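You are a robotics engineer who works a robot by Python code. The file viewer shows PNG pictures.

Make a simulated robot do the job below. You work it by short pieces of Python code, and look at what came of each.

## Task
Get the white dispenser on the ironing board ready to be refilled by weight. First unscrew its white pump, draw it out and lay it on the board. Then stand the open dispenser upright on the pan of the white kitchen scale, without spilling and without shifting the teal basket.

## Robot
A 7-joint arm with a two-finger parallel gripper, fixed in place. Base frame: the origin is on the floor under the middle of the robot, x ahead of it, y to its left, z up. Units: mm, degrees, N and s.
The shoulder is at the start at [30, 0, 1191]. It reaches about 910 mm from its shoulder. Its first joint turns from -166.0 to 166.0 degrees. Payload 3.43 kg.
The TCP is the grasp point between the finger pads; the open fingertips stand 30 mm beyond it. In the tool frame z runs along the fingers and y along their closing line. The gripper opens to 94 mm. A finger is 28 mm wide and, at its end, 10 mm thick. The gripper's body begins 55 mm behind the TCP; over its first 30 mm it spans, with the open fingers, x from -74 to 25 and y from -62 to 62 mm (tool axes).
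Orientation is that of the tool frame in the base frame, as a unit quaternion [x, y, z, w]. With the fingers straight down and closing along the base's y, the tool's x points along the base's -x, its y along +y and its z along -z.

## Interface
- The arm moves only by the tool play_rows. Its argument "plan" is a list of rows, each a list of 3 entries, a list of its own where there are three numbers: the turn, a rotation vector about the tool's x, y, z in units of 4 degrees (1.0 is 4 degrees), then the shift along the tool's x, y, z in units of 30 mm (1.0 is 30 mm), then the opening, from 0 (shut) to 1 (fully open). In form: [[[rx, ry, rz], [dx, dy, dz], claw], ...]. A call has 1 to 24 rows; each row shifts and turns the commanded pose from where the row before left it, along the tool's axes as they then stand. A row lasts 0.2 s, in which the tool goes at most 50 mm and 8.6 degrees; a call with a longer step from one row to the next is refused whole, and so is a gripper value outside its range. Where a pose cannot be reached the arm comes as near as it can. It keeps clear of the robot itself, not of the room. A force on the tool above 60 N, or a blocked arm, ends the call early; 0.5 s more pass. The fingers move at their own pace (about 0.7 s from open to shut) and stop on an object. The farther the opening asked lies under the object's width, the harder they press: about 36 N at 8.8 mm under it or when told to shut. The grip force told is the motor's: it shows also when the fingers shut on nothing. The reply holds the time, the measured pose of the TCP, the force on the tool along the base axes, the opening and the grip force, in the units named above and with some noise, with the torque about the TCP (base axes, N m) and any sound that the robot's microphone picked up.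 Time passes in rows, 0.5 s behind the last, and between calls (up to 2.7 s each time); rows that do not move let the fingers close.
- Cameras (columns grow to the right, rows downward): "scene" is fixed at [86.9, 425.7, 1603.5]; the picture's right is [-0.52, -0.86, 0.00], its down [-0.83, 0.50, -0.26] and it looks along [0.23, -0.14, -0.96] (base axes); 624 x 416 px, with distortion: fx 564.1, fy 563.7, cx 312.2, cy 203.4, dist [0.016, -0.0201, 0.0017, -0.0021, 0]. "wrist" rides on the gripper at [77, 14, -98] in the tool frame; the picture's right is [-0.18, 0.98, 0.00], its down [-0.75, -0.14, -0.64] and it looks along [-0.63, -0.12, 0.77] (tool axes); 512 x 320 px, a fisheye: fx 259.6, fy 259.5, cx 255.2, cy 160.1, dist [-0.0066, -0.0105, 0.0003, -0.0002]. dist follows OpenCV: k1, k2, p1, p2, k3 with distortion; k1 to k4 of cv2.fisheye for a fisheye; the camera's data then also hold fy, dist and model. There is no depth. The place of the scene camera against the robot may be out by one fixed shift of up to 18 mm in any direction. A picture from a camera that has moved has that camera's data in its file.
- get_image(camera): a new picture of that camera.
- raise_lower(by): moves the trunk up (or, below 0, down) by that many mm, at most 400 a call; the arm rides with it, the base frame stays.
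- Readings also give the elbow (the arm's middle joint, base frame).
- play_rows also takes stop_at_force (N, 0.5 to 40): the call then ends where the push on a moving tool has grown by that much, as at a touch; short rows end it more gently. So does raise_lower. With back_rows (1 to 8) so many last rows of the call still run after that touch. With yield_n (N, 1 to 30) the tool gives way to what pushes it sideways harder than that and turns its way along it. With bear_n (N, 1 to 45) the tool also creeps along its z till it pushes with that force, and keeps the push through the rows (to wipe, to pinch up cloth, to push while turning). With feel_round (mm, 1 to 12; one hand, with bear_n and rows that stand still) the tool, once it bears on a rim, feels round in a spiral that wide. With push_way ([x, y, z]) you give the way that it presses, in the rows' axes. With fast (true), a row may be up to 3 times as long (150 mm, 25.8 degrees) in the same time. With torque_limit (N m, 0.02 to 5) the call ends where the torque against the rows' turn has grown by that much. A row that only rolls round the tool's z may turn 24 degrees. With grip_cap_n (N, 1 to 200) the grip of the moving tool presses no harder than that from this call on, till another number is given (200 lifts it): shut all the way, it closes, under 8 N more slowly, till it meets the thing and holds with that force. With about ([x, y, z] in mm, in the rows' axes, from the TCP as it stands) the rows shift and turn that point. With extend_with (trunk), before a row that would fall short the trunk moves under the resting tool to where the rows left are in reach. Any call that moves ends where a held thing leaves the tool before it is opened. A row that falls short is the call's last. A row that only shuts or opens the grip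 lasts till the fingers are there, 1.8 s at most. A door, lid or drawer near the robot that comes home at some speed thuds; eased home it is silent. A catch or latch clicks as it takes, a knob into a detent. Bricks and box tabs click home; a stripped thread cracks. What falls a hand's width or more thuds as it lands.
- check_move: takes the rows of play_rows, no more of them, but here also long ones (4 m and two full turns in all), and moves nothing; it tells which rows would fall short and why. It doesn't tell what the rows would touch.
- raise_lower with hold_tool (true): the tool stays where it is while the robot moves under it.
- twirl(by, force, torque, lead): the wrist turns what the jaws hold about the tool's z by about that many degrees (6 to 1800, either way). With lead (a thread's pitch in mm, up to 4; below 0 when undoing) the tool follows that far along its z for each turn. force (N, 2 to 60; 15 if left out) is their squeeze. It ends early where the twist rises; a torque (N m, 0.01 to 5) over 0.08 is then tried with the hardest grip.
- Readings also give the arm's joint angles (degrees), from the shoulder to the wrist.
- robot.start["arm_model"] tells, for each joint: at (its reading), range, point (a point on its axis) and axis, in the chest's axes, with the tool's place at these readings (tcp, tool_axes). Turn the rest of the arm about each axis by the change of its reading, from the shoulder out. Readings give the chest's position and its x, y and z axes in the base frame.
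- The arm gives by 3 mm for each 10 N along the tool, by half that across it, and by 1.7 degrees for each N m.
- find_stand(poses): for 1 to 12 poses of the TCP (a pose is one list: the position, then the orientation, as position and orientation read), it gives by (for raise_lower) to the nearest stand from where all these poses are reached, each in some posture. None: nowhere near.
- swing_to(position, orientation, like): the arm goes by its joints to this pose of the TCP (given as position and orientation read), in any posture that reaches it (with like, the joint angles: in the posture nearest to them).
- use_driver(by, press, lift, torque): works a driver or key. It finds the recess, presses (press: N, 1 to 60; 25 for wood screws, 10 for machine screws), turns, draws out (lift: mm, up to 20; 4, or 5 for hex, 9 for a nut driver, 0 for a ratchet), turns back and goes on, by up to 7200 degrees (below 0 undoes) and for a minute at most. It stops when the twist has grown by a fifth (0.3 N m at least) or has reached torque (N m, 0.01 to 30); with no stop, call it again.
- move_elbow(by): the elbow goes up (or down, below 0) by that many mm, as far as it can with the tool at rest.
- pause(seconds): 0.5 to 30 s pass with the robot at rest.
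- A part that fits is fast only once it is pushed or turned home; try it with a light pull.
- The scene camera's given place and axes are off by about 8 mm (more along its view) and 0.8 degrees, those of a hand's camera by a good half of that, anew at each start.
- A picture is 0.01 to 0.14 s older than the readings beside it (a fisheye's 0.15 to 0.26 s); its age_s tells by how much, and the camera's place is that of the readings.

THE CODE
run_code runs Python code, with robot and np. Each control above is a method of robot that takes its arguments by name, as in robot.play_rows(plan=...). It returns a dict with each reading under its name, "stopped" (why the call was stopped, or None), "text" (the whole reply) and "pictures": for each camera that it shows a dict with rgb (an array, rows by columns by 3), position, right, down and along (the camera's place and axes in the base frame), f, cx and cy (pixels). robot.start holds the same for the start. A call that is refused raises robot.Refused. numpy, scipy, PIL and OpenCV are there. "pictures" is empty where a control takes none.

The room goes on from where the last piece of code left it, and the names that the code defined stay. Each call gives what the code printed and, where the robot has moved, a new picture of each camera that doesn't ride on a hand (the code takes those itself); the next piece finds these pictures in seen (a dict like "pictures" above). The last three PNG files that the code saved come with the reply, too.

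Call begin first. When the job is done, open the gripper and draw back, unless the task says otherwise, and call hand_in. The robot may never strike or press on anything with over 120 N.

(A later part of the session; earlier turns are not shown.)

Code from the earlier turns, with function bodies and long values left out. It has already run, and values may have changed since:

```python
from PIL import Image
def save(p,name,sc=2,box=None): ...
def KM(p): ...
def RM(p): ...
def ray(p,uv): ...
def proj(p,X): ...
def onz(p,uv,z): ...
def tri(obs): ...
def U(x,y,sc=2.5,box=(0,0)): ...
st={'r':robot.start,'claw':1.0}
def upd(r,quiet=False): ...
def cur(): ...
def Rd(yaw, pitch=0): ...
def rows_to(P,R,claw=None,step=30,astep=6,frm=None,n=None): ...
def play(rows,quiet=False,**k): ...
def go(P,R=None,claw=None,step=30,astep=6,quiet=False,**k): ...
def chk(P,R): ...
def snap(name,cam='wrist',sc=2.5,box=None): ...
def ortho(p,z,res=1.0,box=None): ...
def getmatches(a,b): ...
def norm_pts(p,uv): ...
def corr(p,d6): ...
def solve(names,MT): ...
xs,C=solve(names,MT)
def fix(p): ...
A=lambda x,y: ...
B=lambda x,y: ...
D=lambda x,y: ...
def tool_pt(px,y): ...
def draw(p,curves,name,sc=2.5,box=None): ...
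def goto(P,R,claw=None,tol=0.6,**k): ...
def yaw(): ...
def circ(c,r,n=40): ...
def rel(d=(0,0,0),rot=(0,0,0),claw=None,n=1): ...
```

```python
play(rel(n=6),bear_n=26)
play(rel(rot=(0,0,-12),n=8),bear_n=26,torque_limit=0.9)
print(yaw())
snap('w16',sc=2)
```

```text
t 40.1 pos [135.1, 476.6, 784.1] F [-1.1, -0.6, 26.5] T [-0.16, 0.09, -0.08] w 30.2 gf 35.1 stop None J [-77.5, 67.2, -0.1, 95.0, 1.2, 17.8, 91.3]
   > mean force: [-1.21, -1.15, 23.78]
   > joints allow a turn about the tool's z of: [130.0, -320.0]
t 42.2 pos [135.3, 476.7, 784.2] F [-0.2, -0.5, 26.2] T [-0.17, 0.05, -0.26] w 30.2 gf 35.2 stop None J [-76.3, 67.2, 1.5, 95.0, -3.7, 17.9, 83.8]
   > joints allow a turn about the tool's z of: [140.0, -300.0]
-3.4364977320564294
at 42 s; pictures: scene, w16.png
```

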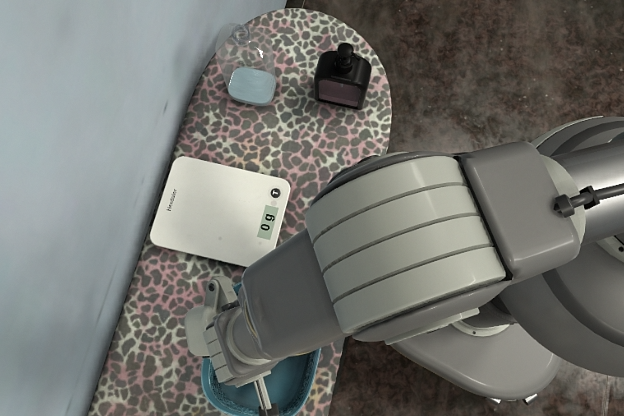

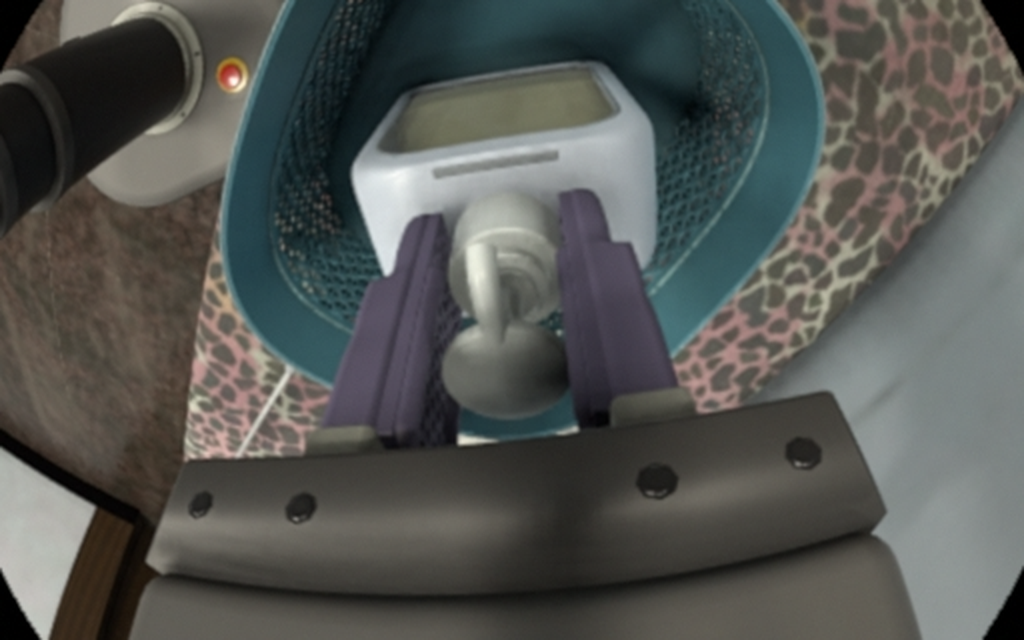

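```python
play(rel(rot=(0,0,-60),n=12),bear_n=26,torque_limit=0.9)
print(yaw())
snap('w17',sc=2)
```

```text
t 45.2 pos [135.5, 476.6, 784.7] F [-0.1, -2.4, 26.4] T [-0.12, 0.08, -0.05] w 30.2 gf 35.1 stop None J [-69.5, 67.8, 10.3, 94.9, -28.7, 20.0, 43.9]
   > joints allow a turn about the tool's z of: [200.0, -240.0]
56.818908669754535
at 45 s; pictures: scene, w17.png
```

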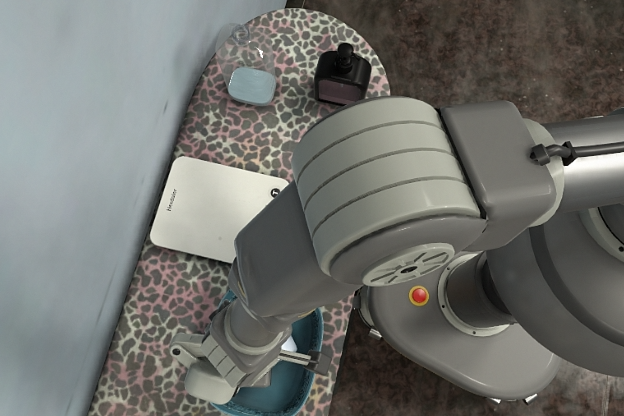

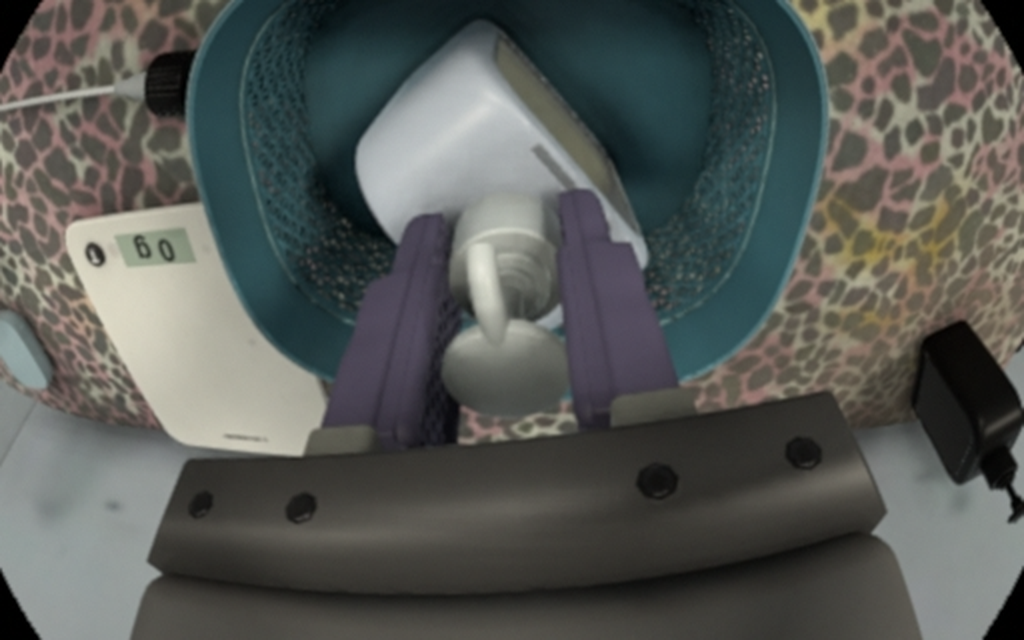

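```python
play(rel(n=5),bear_n=10)
print(robot.check_move(plan=rel(rot=(0,0,-170),n=22))['text'])
play(rel(rot=(0,0,-170),n=22),bear_n=10,torque_limit=0.5)
print(yaw(),st['r']['elbow'])
snap('w18',sc=2)
```

```text
t 46.3 pos [136.6, 475.8, 786.5] F [0.5, 0.3, 11.7] T [-0.06, 0.02, -0.03] w 30.2 gf 35.0 stop None J [-69.7, 67.6, 10.1, 95.4, -28.8, 19.6, 43.9]
   > mean force: [0.33, -0.63, 14.85]
   > joints allow a turn about the tool's z of: [200.0, -240.0]
every row is in reach
t 51.4 pos [135.5, 476.5, 787.2] F [1.6, 1.7, 10.6] T [-0.05, 0.05, -0.06] w 30.2 gf 35.5 stop None J [-50.5, 75.3, 36.2, 95.4, -72.8, 36.8, -97.0]
   > joints allow a turn about the tool's z of: [360.0, -70.0]
-133.22671569203604 [241.9, 292.6, 1254.8]
at 51 s; pictures: scene, w18.png
```

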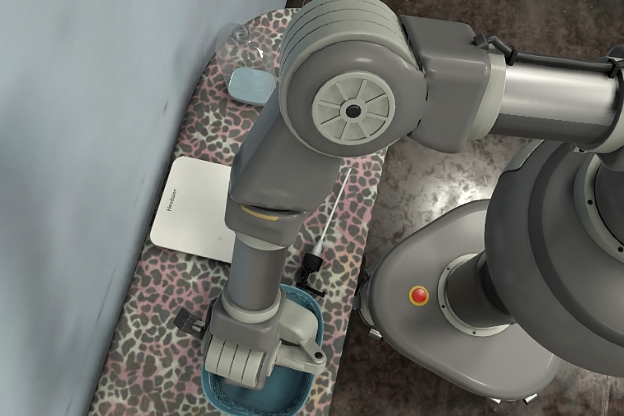

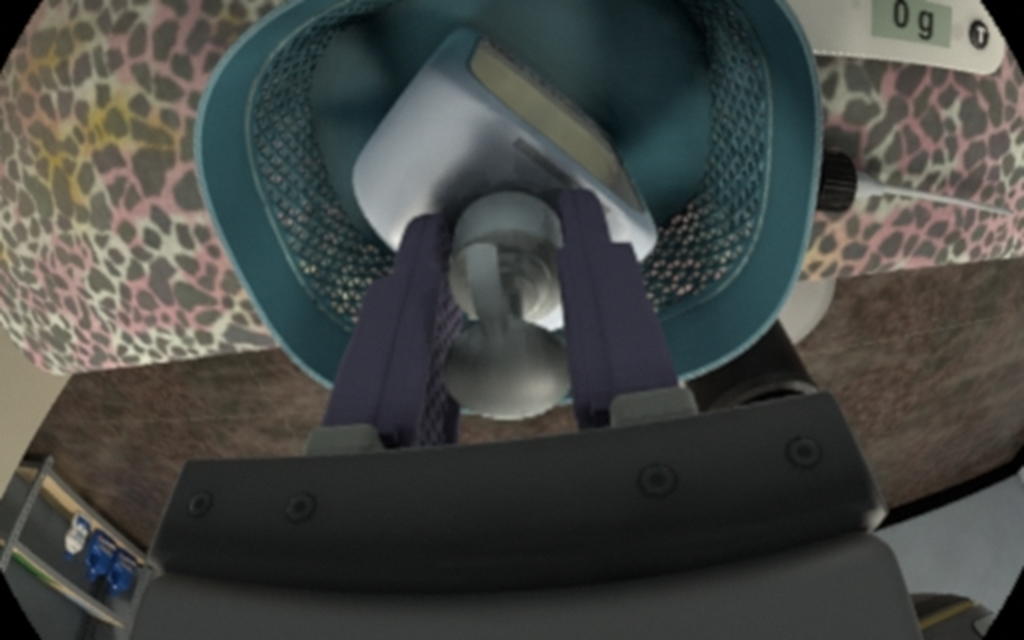

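```python
play(rel(n=8),bear_n=2)
play(rel(claw=1.0)+rel(claw=1.0,n=1))
play(rel(rot=(0,0,180),n=12))
print(yaw())
snap('w19',sc=2)
```

```text
t 53.1 pos [135.3, 475.7, 786.8] F [-0.5, 1.1, 1.8] T [-0.01, 0.04, -0.01] w 30.2 gf 35.0 stop None J [-50.5, 75.2, 36.2, 95.6, -72.8, 36.7, -97.1]
   > mean force: [0.47, 1.09, 3.55]
   > joints allow a turn about the tool's z of: [360.0, -80.0]
t 54.5 pos [135.6, 475.9, 786.1] F [0.0, -0.1, -1.0] T [-0.02, 0.06, -0.01] w 93.7 gf 0.0 stop None J [-50.4, 75.3, 36.2, 95.5, -72.7, 36.8, -97.2]
   > mean force: [-0.1, 0.31, 0.38]
   > joints allow a turn about the tool's z of: [360.0, -80.0]
t 57.5 pos [136.4, 473.7, 785.6] F [0.1, -0.2, -0.1] T [-0.02, -0.01, 0.01] w 93.7 gf 0.1 stop None J [-71.4, 67.1, 7.5, 95.6, -20.9, 18.7, 47.2]
   > joints allow a turn about the tool's z of: [190.0, -250.0]
47.13471175462475
at 58 s; pictures: scene, w19.png
```

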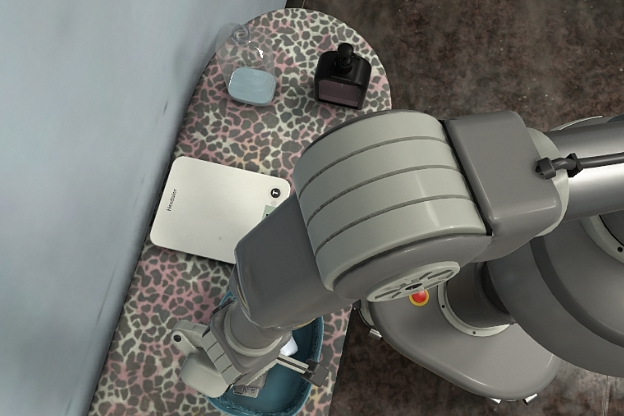

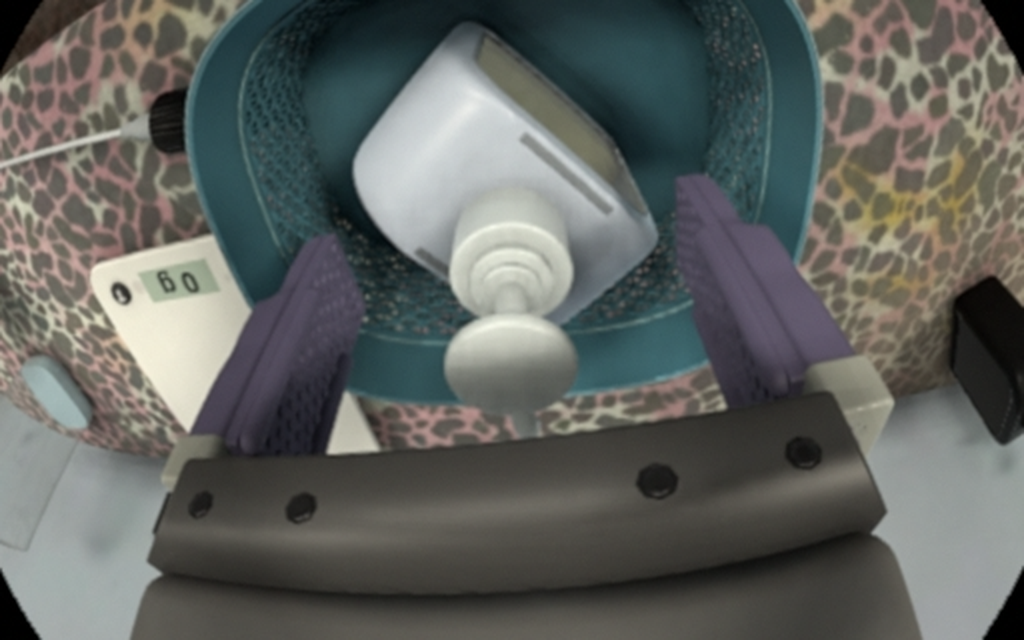

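```python
def grip(): 
    play(rel(claw=0.42)+rel(claw=0.42,n=1),quiet=True)
    play(rel(claw=0.0)+rel(claw=0.0,n=2),grip_cap_n=30)
play(rel((0,0.8,0)),quiet=True)
grip()
play(rel(n=4),bear_n=7,quiet=True)
play(rel(rot=(0,0,-180),n=22),bear_n=7,torque_limit=0.4)
print(yaw())
snap('w20',sc=2)
play(rel(n=8),bear_n=1.5)
play(rel((0,0,-4),n=4)+rel(n=4))
snap('w21',sc=2)
```

```text
t 60.4 pos [135.7, 475.4, 786.9] F [0.2, 0.4, 1.0] T [0.02, -0.05, 0.01] w 30.0 gf 27.4 stop None J [-71.6, 67.1, 7.5, 95.5, -20.9, 18.9, 47.1]
   > mean force: [0.29, 0.03, 0.56]
   > joints allow a turn about the tool's z of: [190.0, -250.0]
t 66.5 pos [135.0, 475.3, 788.4] F [0.7, -2.4, 6.9] T [-0.03, -0.01, -0.05] w 30.0 gf 27.0 stop None J [-50.9, 74.8, 35.7, 95.5, -71.8, 36.5, -97.8]
   > joints allow a turn about the tool's z of: [360.0, -70.0]
-132.86589952066205
t 68.2 pos [135.0, 475.5, 788.6] F [-0.8, -1.8, 0.6] T [0.07, -0.03, 0.01] w 30.0 gf 27.1 stop None J [-51.0, 74.8, 35.6, 95.6, -71.8, 36.4, -97.8]
   > mean force: [0.07, -1.08, 2.43]
   > joints allow a turn about the tool's z of: [360.0, -70.0]
t 69.9 pos [134.6, 475.9, 790.5] F [-0.4, -0.9, -2.2] T [-0.03, 0.06, -0.04] w 30.0 gf 27.3 stop None J [-50.8, 74.4, 35.8, 95.9, -71.6, 36.5, -97.8]
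   > mean force: [0.0, -0.03, -2.13]
   > joints allow a turn about the tool's z of: [360.0, -70.0]
at 70 s; pictures: scene, w20.png, w21.png
```

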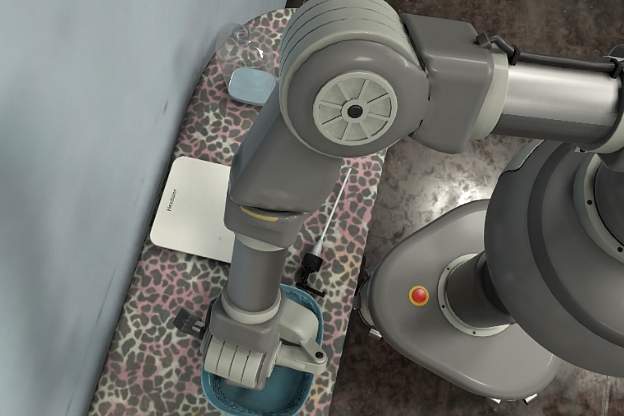

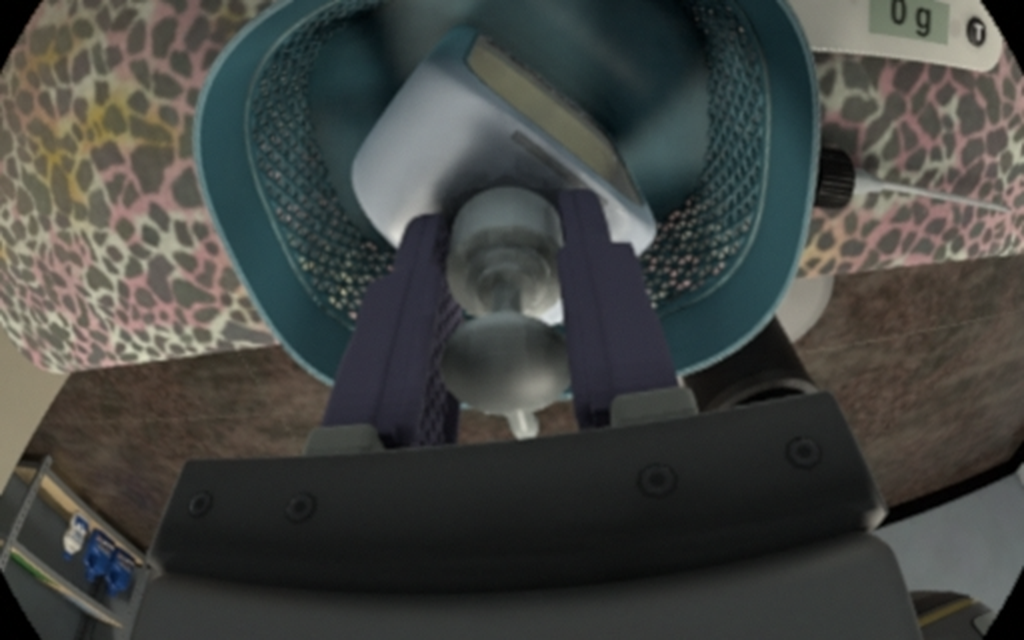

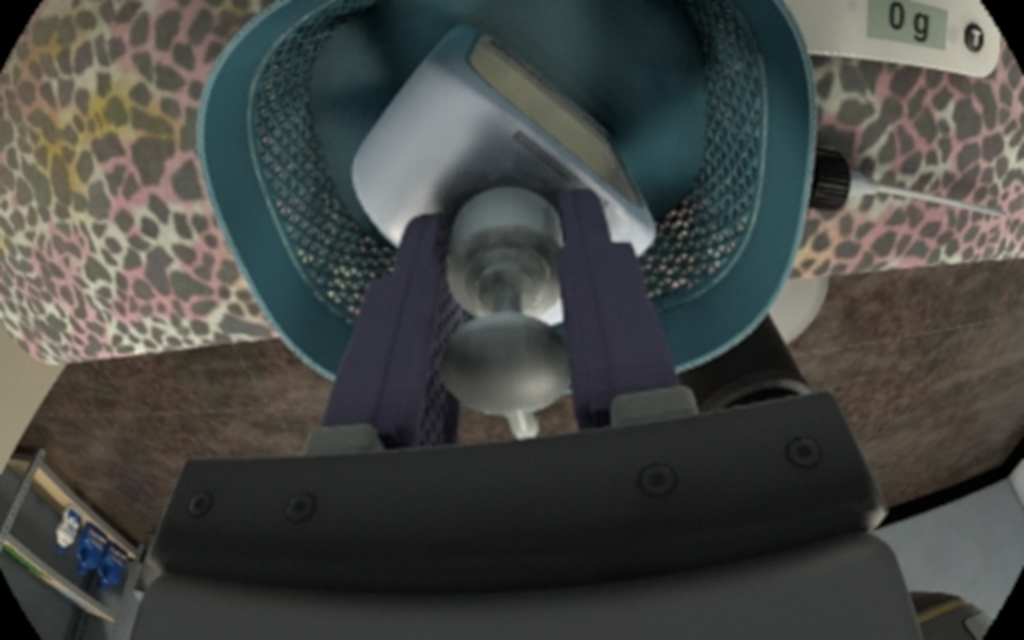

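```python
def cycle(name):
    play(rel((0,0,4),n=4)+rel(n=2))
    play(rel(claw=1.0)+rel(claw=1.0,n=1),quiet=True)
    play(rel(rot=(0,0,180),n=12),quiet=True)
    snap(name+'a',sc=1.6)
    grip()
    play(rel(n=4),bear_n=6,quiet=True)
    r=play(rel(rot=(0,0,-180),n=22),bear_n=6,torque_limit=0.4)
    print(yaw())
    snap(name+'b',sc=1.6)
    if r['stopped']: return
    play(rel(n=8),bear_n=1.5,quiet=True)
    play(rel((0,0,-4),n=4)+rel(n=5))
    snap(name+'c',sc=1.6)
cycle('w22')
```

```text
t 71.2 pos [134.9, 475.7, 787.7] F [-0.7, -0.9, 0.8] T [0.03, -0.04, -0.03] w 30.0 gf 27.9 stop None J [-51.0, 74.8, 35.6, 95.6, -71.7, 36.4, -97.8]
   > mean force: [-0.7, -0.48, 1.28]
   > joints allow a turn about the tool's z of: [360.0, -70.0]
t 80.1 pos [135.9, 475.3, 786.9] F [0.5, 0.0, 0.9] T [0.01, 0.01, -0.02] w 29.9 gf 27.9 stop None J [-72.4, 66.8, 6.7, 95.6, -19.1, 18.9, 46.0]
   > mean force: [0.07, 0.01, 0.1]
   > joints allow a turn about the tool's z of: [190.0, -250.0]
t 86.3 pos [135.4, 476.1, 787.8] F [0.5, -1.6, 6.6] T [-0.07, 0.02, -0.03] w 29.9 gf 28.2 stop None J [-51.3, 74.5, 35.0, 95.7, -71.3, 35.7, -97.7]
   > joints allow a turn about the tool's z of: [360.0, -70.0]
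-132.97096473587288
t 89.9 pos [133.4, 476.2, 791.2] F [1.0, 0.5, -1.1] T [-0.01, 0.05, 0.0] w 29.9 gf 28.0 stop None J [-51.2, 74.0, 35.2, 96.1, -71.3, 35.7, -97.6]
   > mean force: [-0.14, -0.25, -0.18]
   > joints allow a turn about the tool's z of: [360.0, -70.0]
at 90 s; pictures: scene, w22a.png, w22b.png, w22c.png
```

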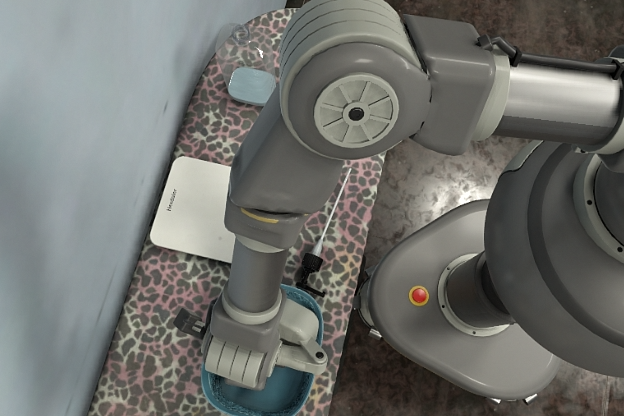

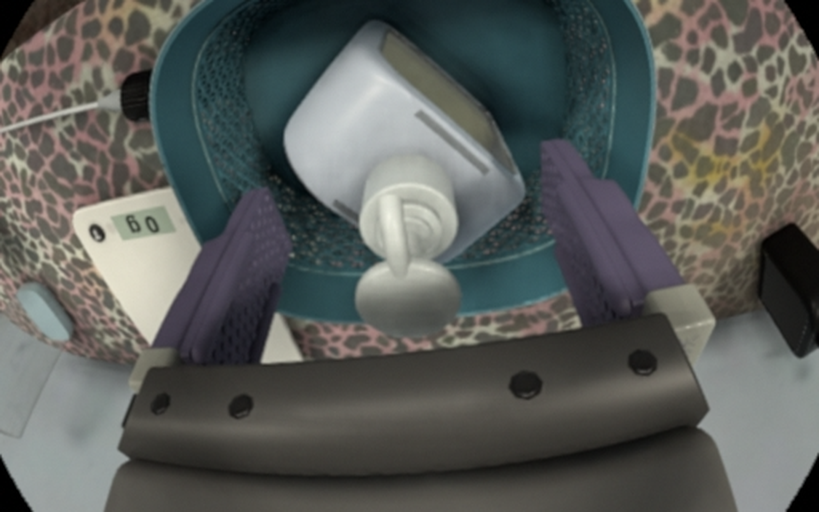

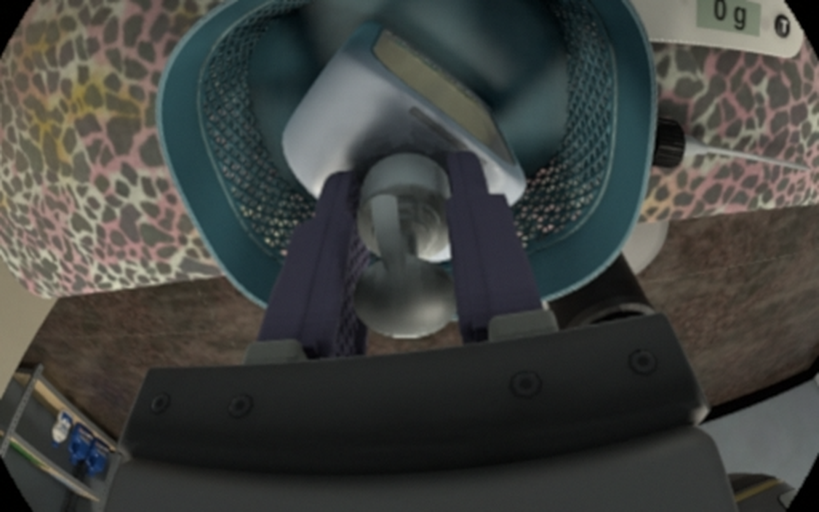

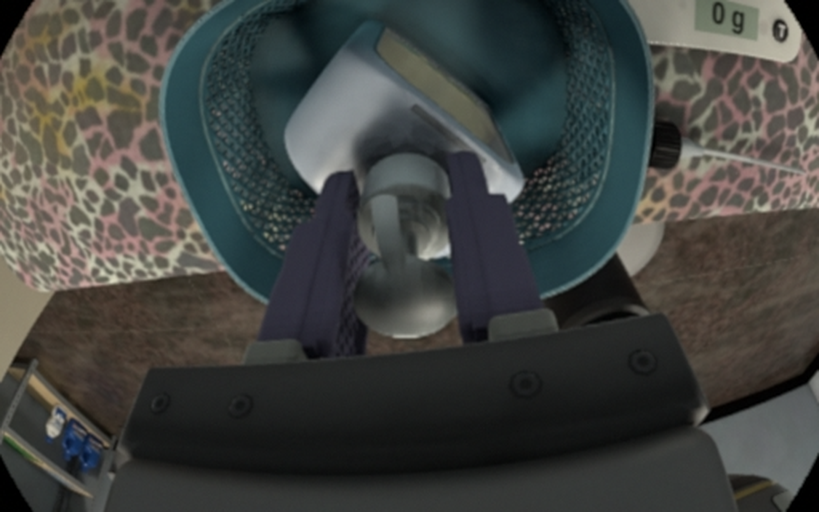

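```python
play(rel((0,0,-8),n=6)+rel(n=5))
snap('w23',sc=2)
box=(-350,650,50,1050)
from PIL import ImageDraw
im=Image.fromarray(ortho(C['w2'],640,1.0,box));d=ImageDraw.Draw(im)
for x in range(-300,650,100):
    d.line([x-box[0],0,x-box[0],1000],fill='cyan');d.text((x-box[0]+2,2),str(x),fill='yellow')
for y in range(100,1050,100):
    d.line([0,box[3]-y,1000,box[3]-y],fill='cyan');d.text((2,box[3]-y+2),str(y),fill='yellow')
im.save('map.png')
# side lever of the gripper in the tool frame
Am=np.zeros((3,3));bm=np.zeros(3)
for P,yw,px in (((290.9,402,1000),45,(118,138)),((108.3,398.4,939.9),50,(226,320)),((216.1,365,901.2),85,(218,265)),((133.4,476.2,791.2),227,(320,356)),((135.5,476.6,784.7),56.8,(176,351))):
    o,dd=ray(C['s0'],px);R=Rd(yw);o=R.inv().apply(o-np.array(P));dd=R.inv().apply(dd);M=np.eye(3)-np.outer(dd,dd);Am+=M;bm+=M@o
print('lever bolt in tool',np.linalg.solve(Am,bm))
```

```text
t 92.2 pos [135.4, 476.4, 798.1] F [-0.3, -0.1, 0.4] T [0.0, 0.03, 0.01] w 29.9 gf 27.8 stop None J [-50.8, 73.0, 35.7, 96.8, -70.7, 36.1, -98.0]
   > mean force: [-0.1, -0.01, -0.34]
   > joints allow a turn about the tool's z of: [360.0, -70.0]
lever bolt in tool [ -86.3    7.7 -134.2]
at 92 s; pictures: scene, w23.png, map.png
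```

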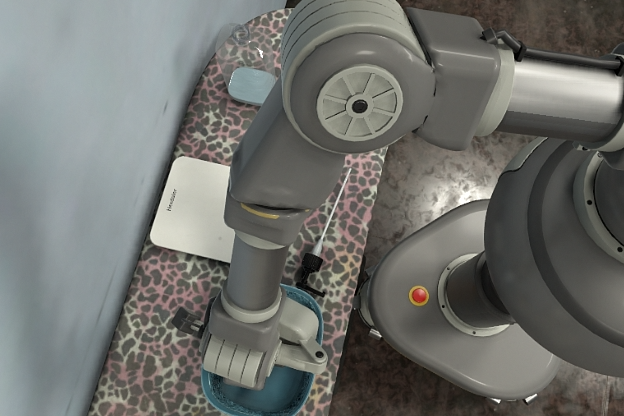

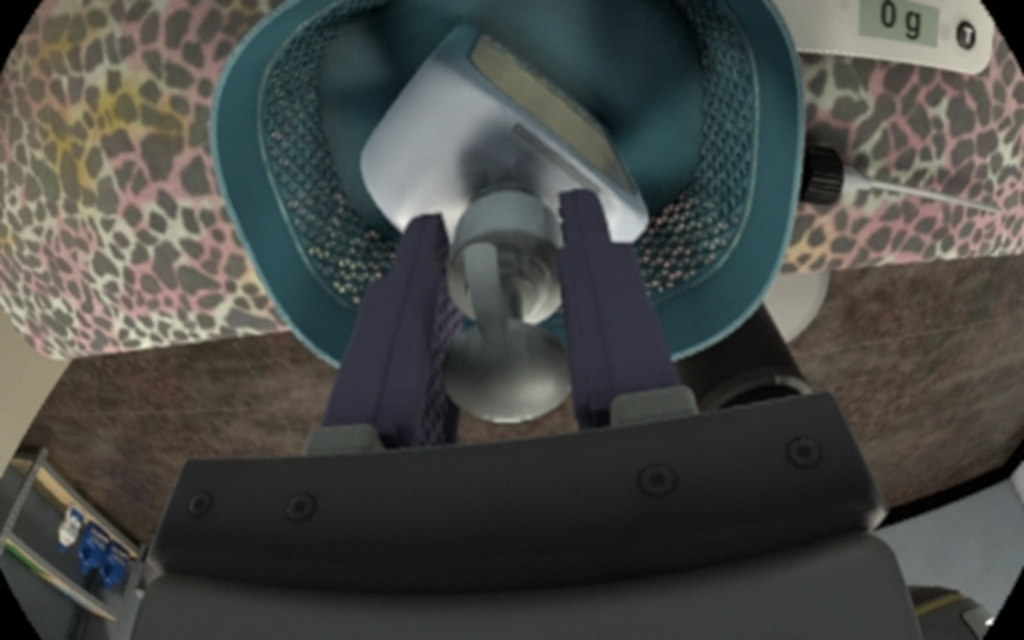

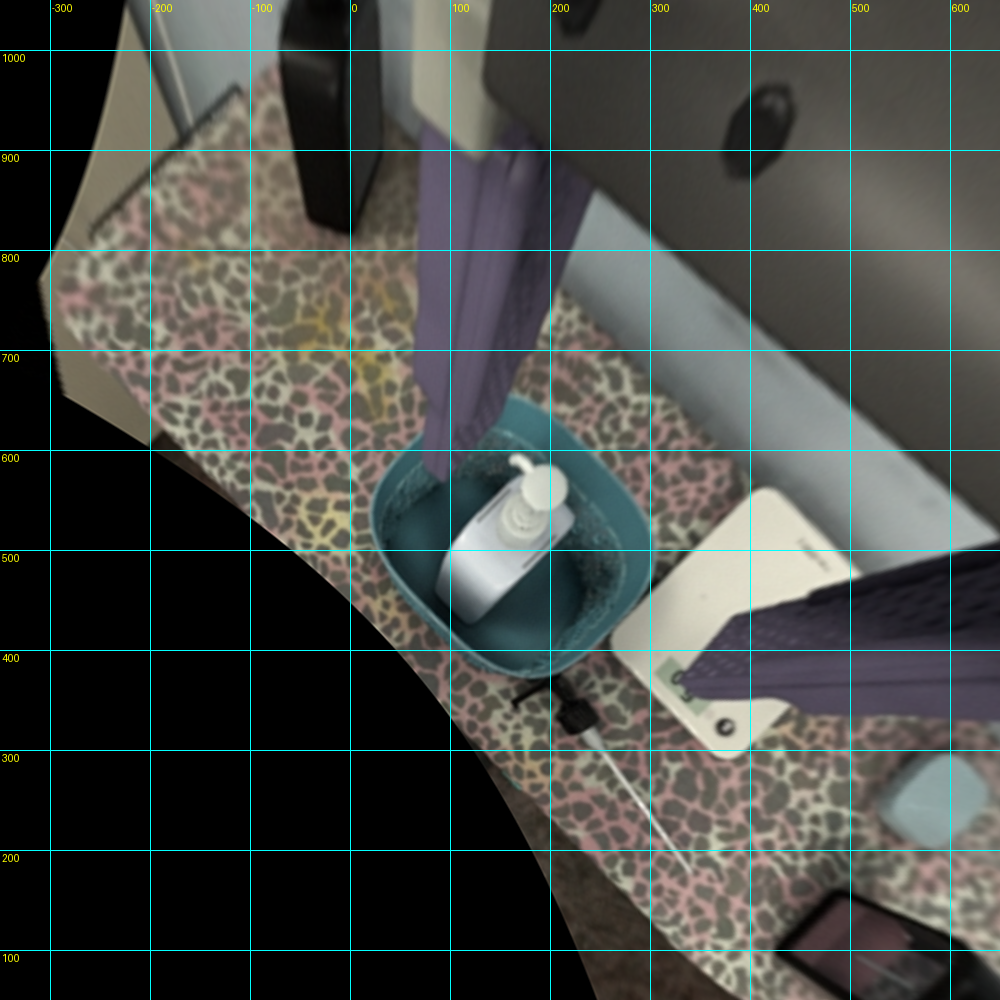

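```python
r=play(rel((0,0,14),n=10),stop_at_force=2.5)
upd(robot.pause(seconds=0.6))
snap('w24',sc=2)
def pose(P,R): return [float(x) for x in P]+[float(x) for x in R.as_quat()]
AX=np.array([135.3,475.5])
Rg=Rd(137,55);Pg=np.array([*AX,771])-22*Rg.apply([0,0,1])
Rf=Rd(225,-35);Pf=np.array([-45,620,661])-22*Rf.apply([0,0,1])
print(Pg,Pf)
try: print(robot.find_stand(poses=[pose(Pg,Rg),pose(Pg+[0,0,150],Rg),pose(Pf,Rf),pose(Pf+[0,0,150],Rf)])['text'])
except Exception as e: print(e)
```

```text
t 94.8 pos [135.8, 475.5, 788.3] F [-0.1, 0.0, 0.8] T [-0.04, -0.03, 0.0] w 29.9 gf 28.5 stop stopped in row 10: the force on the tool changed by as much as was asked; the commanded pose now lies on the row's line, as far along as the tool got J [-51.3, 74.3, 34.9, 95.9, -71.3, 35.5, -97.7]
   > joints allow a turn about the tool's z of: [360.0, -70.0]
   > stopped in row 10: the force on the tool changed by as much as was asked; the commanded pose now lies on the row's line, as far along as the tool got
t 95.4 pos [135.0, 474.6, 787.4] F [1.0, 0.6, 0.6] T [0.0, -0.03, 0.02] w 29.9 gf 27.9 stop None J [-51.5, 74.2, 34.8, 96.0, -71.5, 35.4, -97.3]
   > mean force: [0.48, -0.2, 0.84]
[148.5 463.2 783.6] [-53.9 611.1 679. ]
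by: -200.0
at 95 s; pictures: scene, w24.png
```

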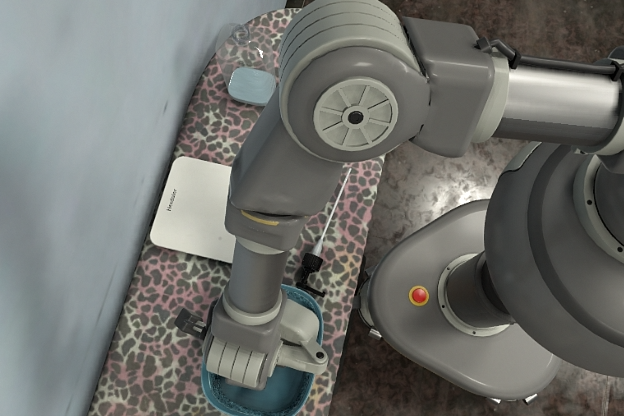

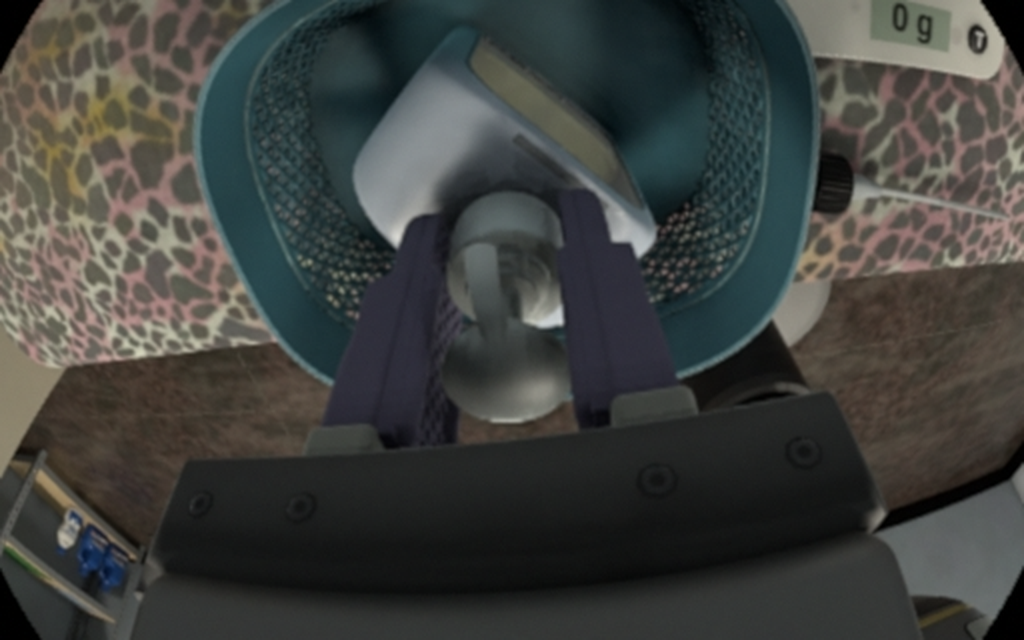

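```python
play(rel(claw=0.5)+rel(claw=1.0)+rel(claw=1.0,n=1),quiet=True)
snap('w25',sc=2)
play(rel((0,0,-85),n=6))
def path(wps,frm=None,ns=None,claw=None):
    f=frm or cur();rows=[]
    for i,(P,R) in enumerate(wps):
        rows+=rows_to(P,R,claw,frm=f,n=1 if ns is None else ns[i]);f=(np.array(P,float),R)
    return rows
pre=Pg-60*Rg.apply([0,0,1])+[0,0,20]
wps=[([150,462,875],Rd(137)),(pre,Rg),(Pg,Rg),(Pg+[0,0,140],Rg),([80,520,930],Rd(150,10)),([-30,600,850],Rd(225,-35)),(Pf,Rf)]
print(robot.check_move(plan=path(wps))['text'])
```

```text
t 98.6 pos [136.2, 475.6, 872.4] F [-0.2, -1.2, 1.1] T [0.03, -0.01, 0.01] w 93.9 gf 0.1 stop None J [-47.5, 64.4, 40.7, 102.0, -64.8, 40.7, -101.2]
   > joints allow a turn about the tool's z of: [360.0, -70.0]
every row is in reach
at 99 s; pictures: scene, w25.png
```

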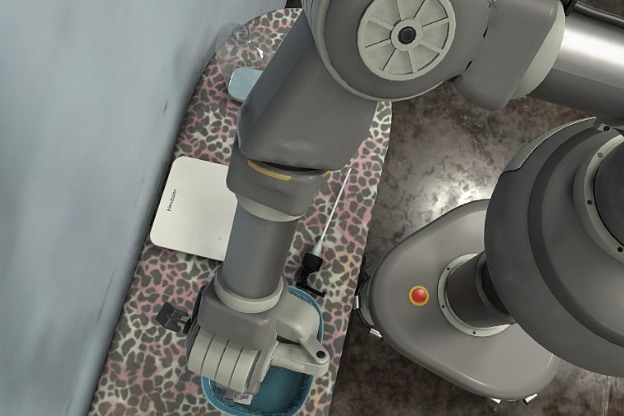

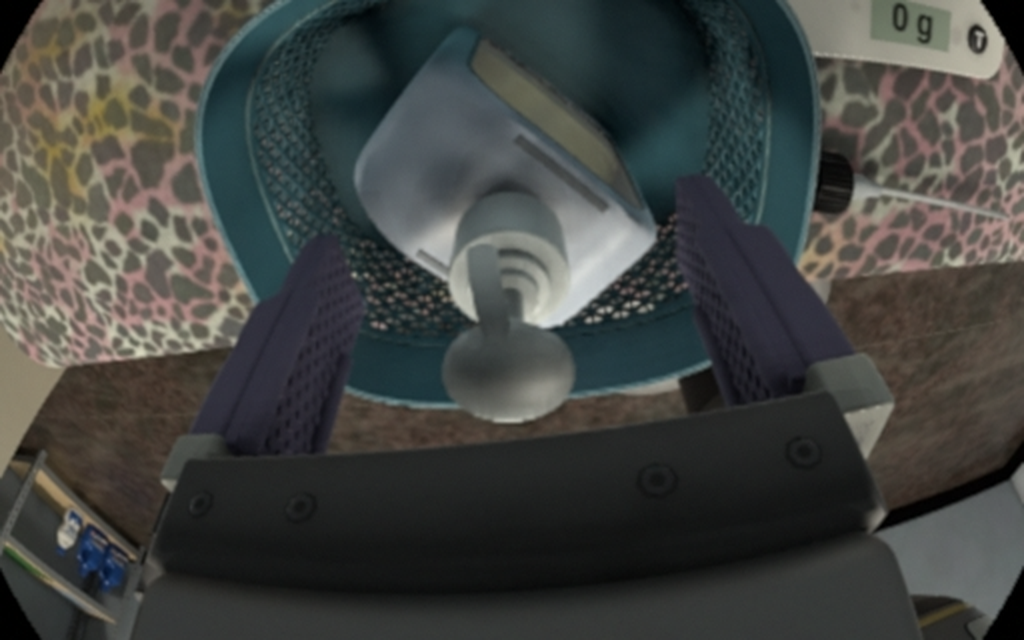

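```python
go([165,447,875],Rd(137),astep=8)
go(pre+[0,0,20],Rg,astep=6)
print(st['r']['elbow'])
snap('w26',sc=2.5)
```

```text
t 101.7 pos [164.1, 447.9, 875.8] F [0.8, 0.1, 0.8] T [0.01, 0.02, 0.01] w 93.9 gf 0.0 stop None J [-54.9, 55.8, 23.3, 106.3, -44.5, 27.6, -27.2]
   > joints allow a turn about the tool's z of: [290.0, -160.0]
t 104.2 pos [184.2, 428.6, 857.2] F [0.6, 1.0, 0.7] T [0.01, 0.0, -0.02] w 93.9 gf 0.1 stop None J [1.0, 96.5, 60.2, 108.1, -46.7, 23.0, -72.8]
   > joints allow a turn about the tool's z of: [340.0, -120.0]
[387.8, 24.3, 1130.3]
at 104 s; pictures: scene, w26.png
```

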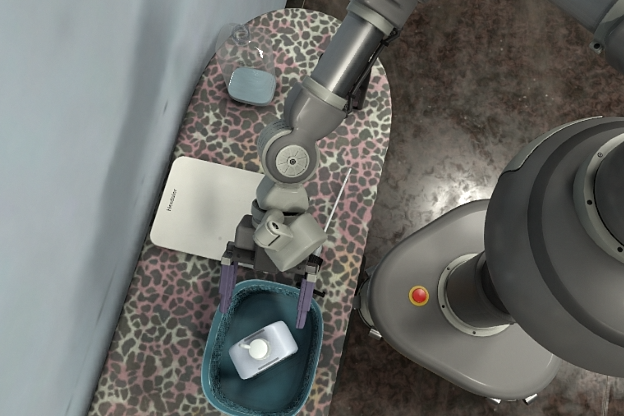

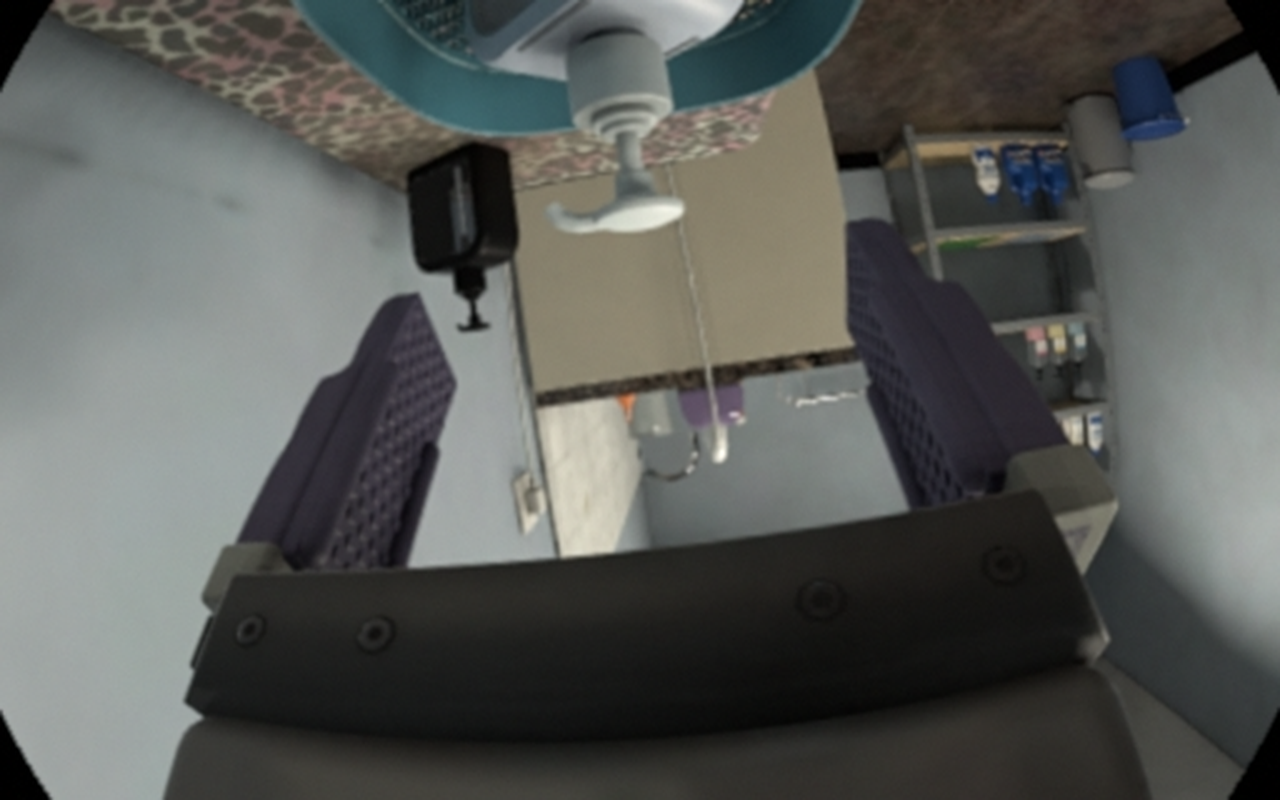

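```python
go(Pg-45*Rg.apply([0,0,1]),Rg,step=12,stop_at_force=4)
go(Pg-10*Rg.apply([0,0,1]),Rg,step=8,stop_at_force=3)
print(st['r']['elbow'])
p=fix(snap('w27'))
draw(p,[(circ([*AX,775],15.2),'red'),(circ([*AX,754],15.2),'blue'),(circ([*AX,809],13.5),'red')],'a.png',5,(160,40,360,240))
```

```text
t 106.7 pos [174.7, 438.0, 809.3] F [0.7, -0.7, -0.1] T [0.02, 0.02, -0.02] w 93.9 gf 0.0 stop None J [-1.6, 102.3, 58.1, 102.8, -48.1, 22.1, -75.8]
   > joints allow a turn about the tool's z of: [340.0, -110.0]
t 108.5 pos [154.9, 458.9, 789.6] F [-0.7, 0.5, 0.6] T [0.0, -0.02, 0.04] w 93.9 gf 0.1 stop None J [-6.2, 104.6, 57.4, 99.6, -48.5, 19.1, -74.9]
   > joints allow a turn about the tool's z of: [340.0, -110.0]
[369.6, 65.1, 1078.9]
at 109 s; pictures: scene, w27.png, a.png
```

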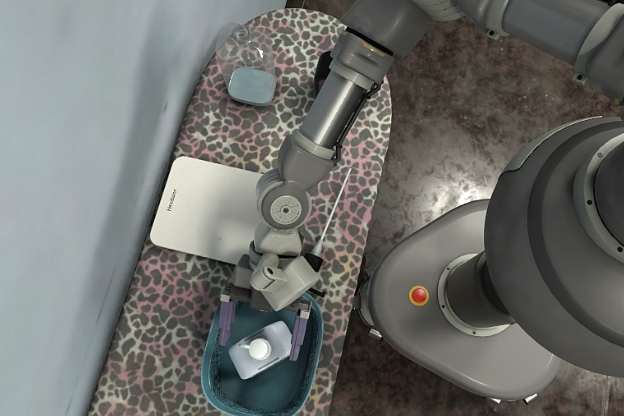

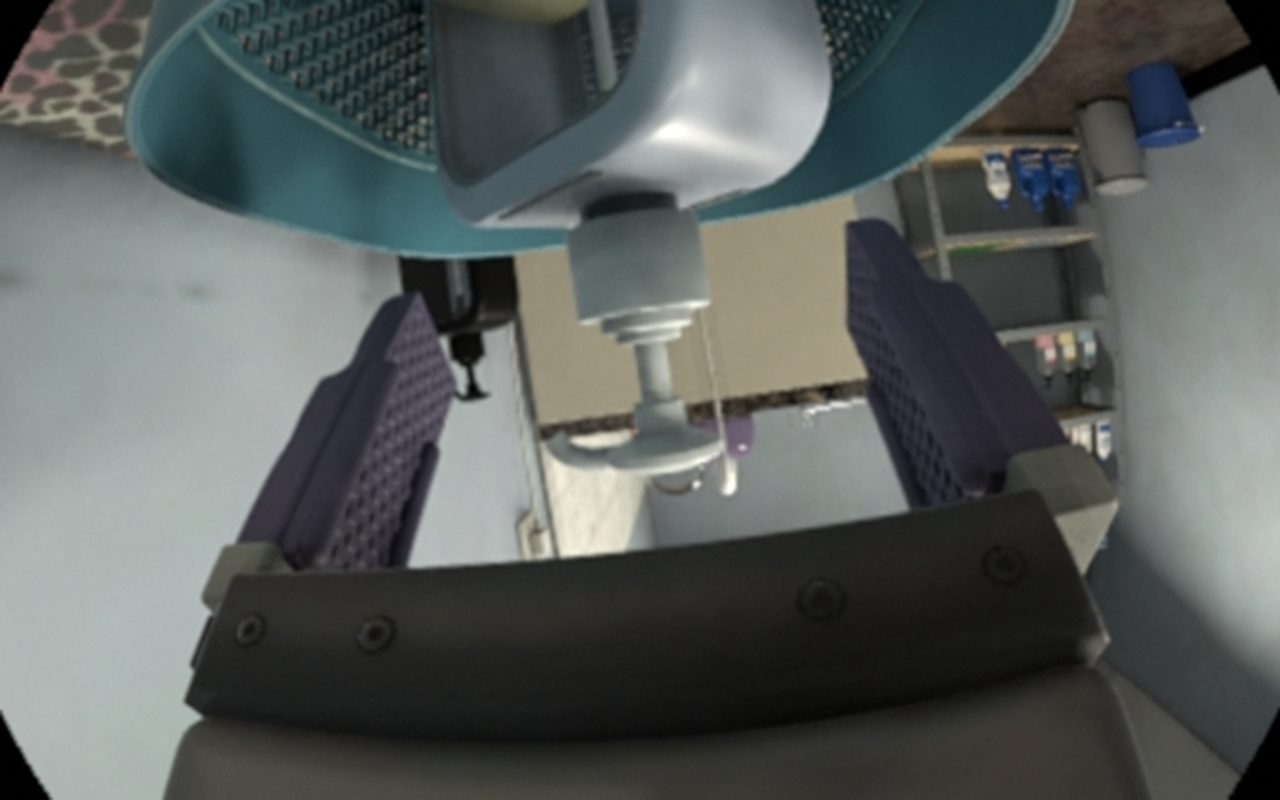

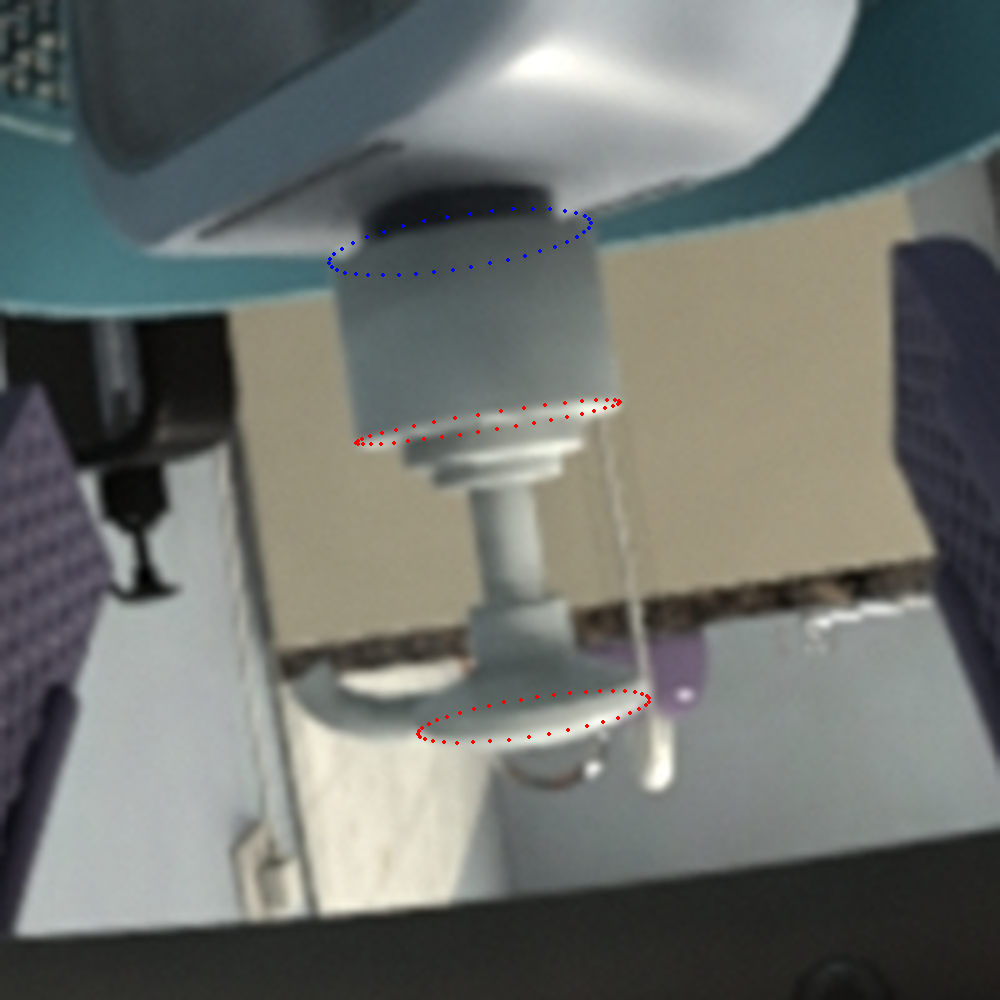

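```python
play(rel((0,0,10),n=5),stop_at_force=3)
play(rel(claw=0.45)+rel(claw=0.45,n=1))
snap('w28',sc=2)
play(rel(claw=0.0)+rel(claw=0.0,n=2),grip_cap_n=22)
def wmove(d,n,**k):
    R=cur()[1];return play(rel(R.inv().apply(d),n=n)+rel(n=k.pop('still',0)or 1)[:k.pop('ns',0)],**k)
play(rel(cur()[1].inv().apply([0,0,18]),n=8)+rel(n=4))
snap('w29',sc=2)
```

```text
t 110.6 pos [149.8, 464.0, 784.5] F [-0.3, 0.6, 0.5] T [-0.01, -0.02, 0.02] w 93.9 gf 0.0 stop None J [-7.3, 105.2, 57.2, 98.7, -48.7, 18.5, -74.8]
   > joints allow a turn about the tool's z of: [340.0, -110.0]
t 112.6 pos [150.9, 465.3, 783.9] F [-0.3, -0.2, -0.3] T [0.0, -0.01, -0.01] w 42.5 gf 0.1 stop None J [-7.3, 105.4, 57.4, 98.5, -48.6, 18.8, -74.9]
   > mean force: [0.09, 0.19, -0.12]
   > joints allow a turn about the tool's z of: [340.0, -110.0]
t 114.4 pos [150.8, 464.8, 783.5] F [-0.4, 0.7, 0.3] T [-0.05, 0.01, 0.0] w 30.3 gf 20.9 stop None J [-7.3, 105.3, 57.3, 98.6, -48.6, 18.7, -74.9]
   > mean force: [-0.07, 0.07, 0.28]
   > joints allow a turn about the tool's z of: [340.0, -110.0]
t 116.9 pos [149.3, 464.4, 802.5] F [-0.4, -1.2, -1.6] T [-0.03, -0.01, -0.04] w 30.3 gf 20.2 stop None J [-7.3, 102.6, 57.4, 101.0, -48.0, 17.9, -73.0]
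   > mean force: [0.04, -0.04, -1.8]
   > joints allow a turn about the tool's z of: [340.0, -110.0]
at 117 s; pictures: scene, w28.png, w29.png
```

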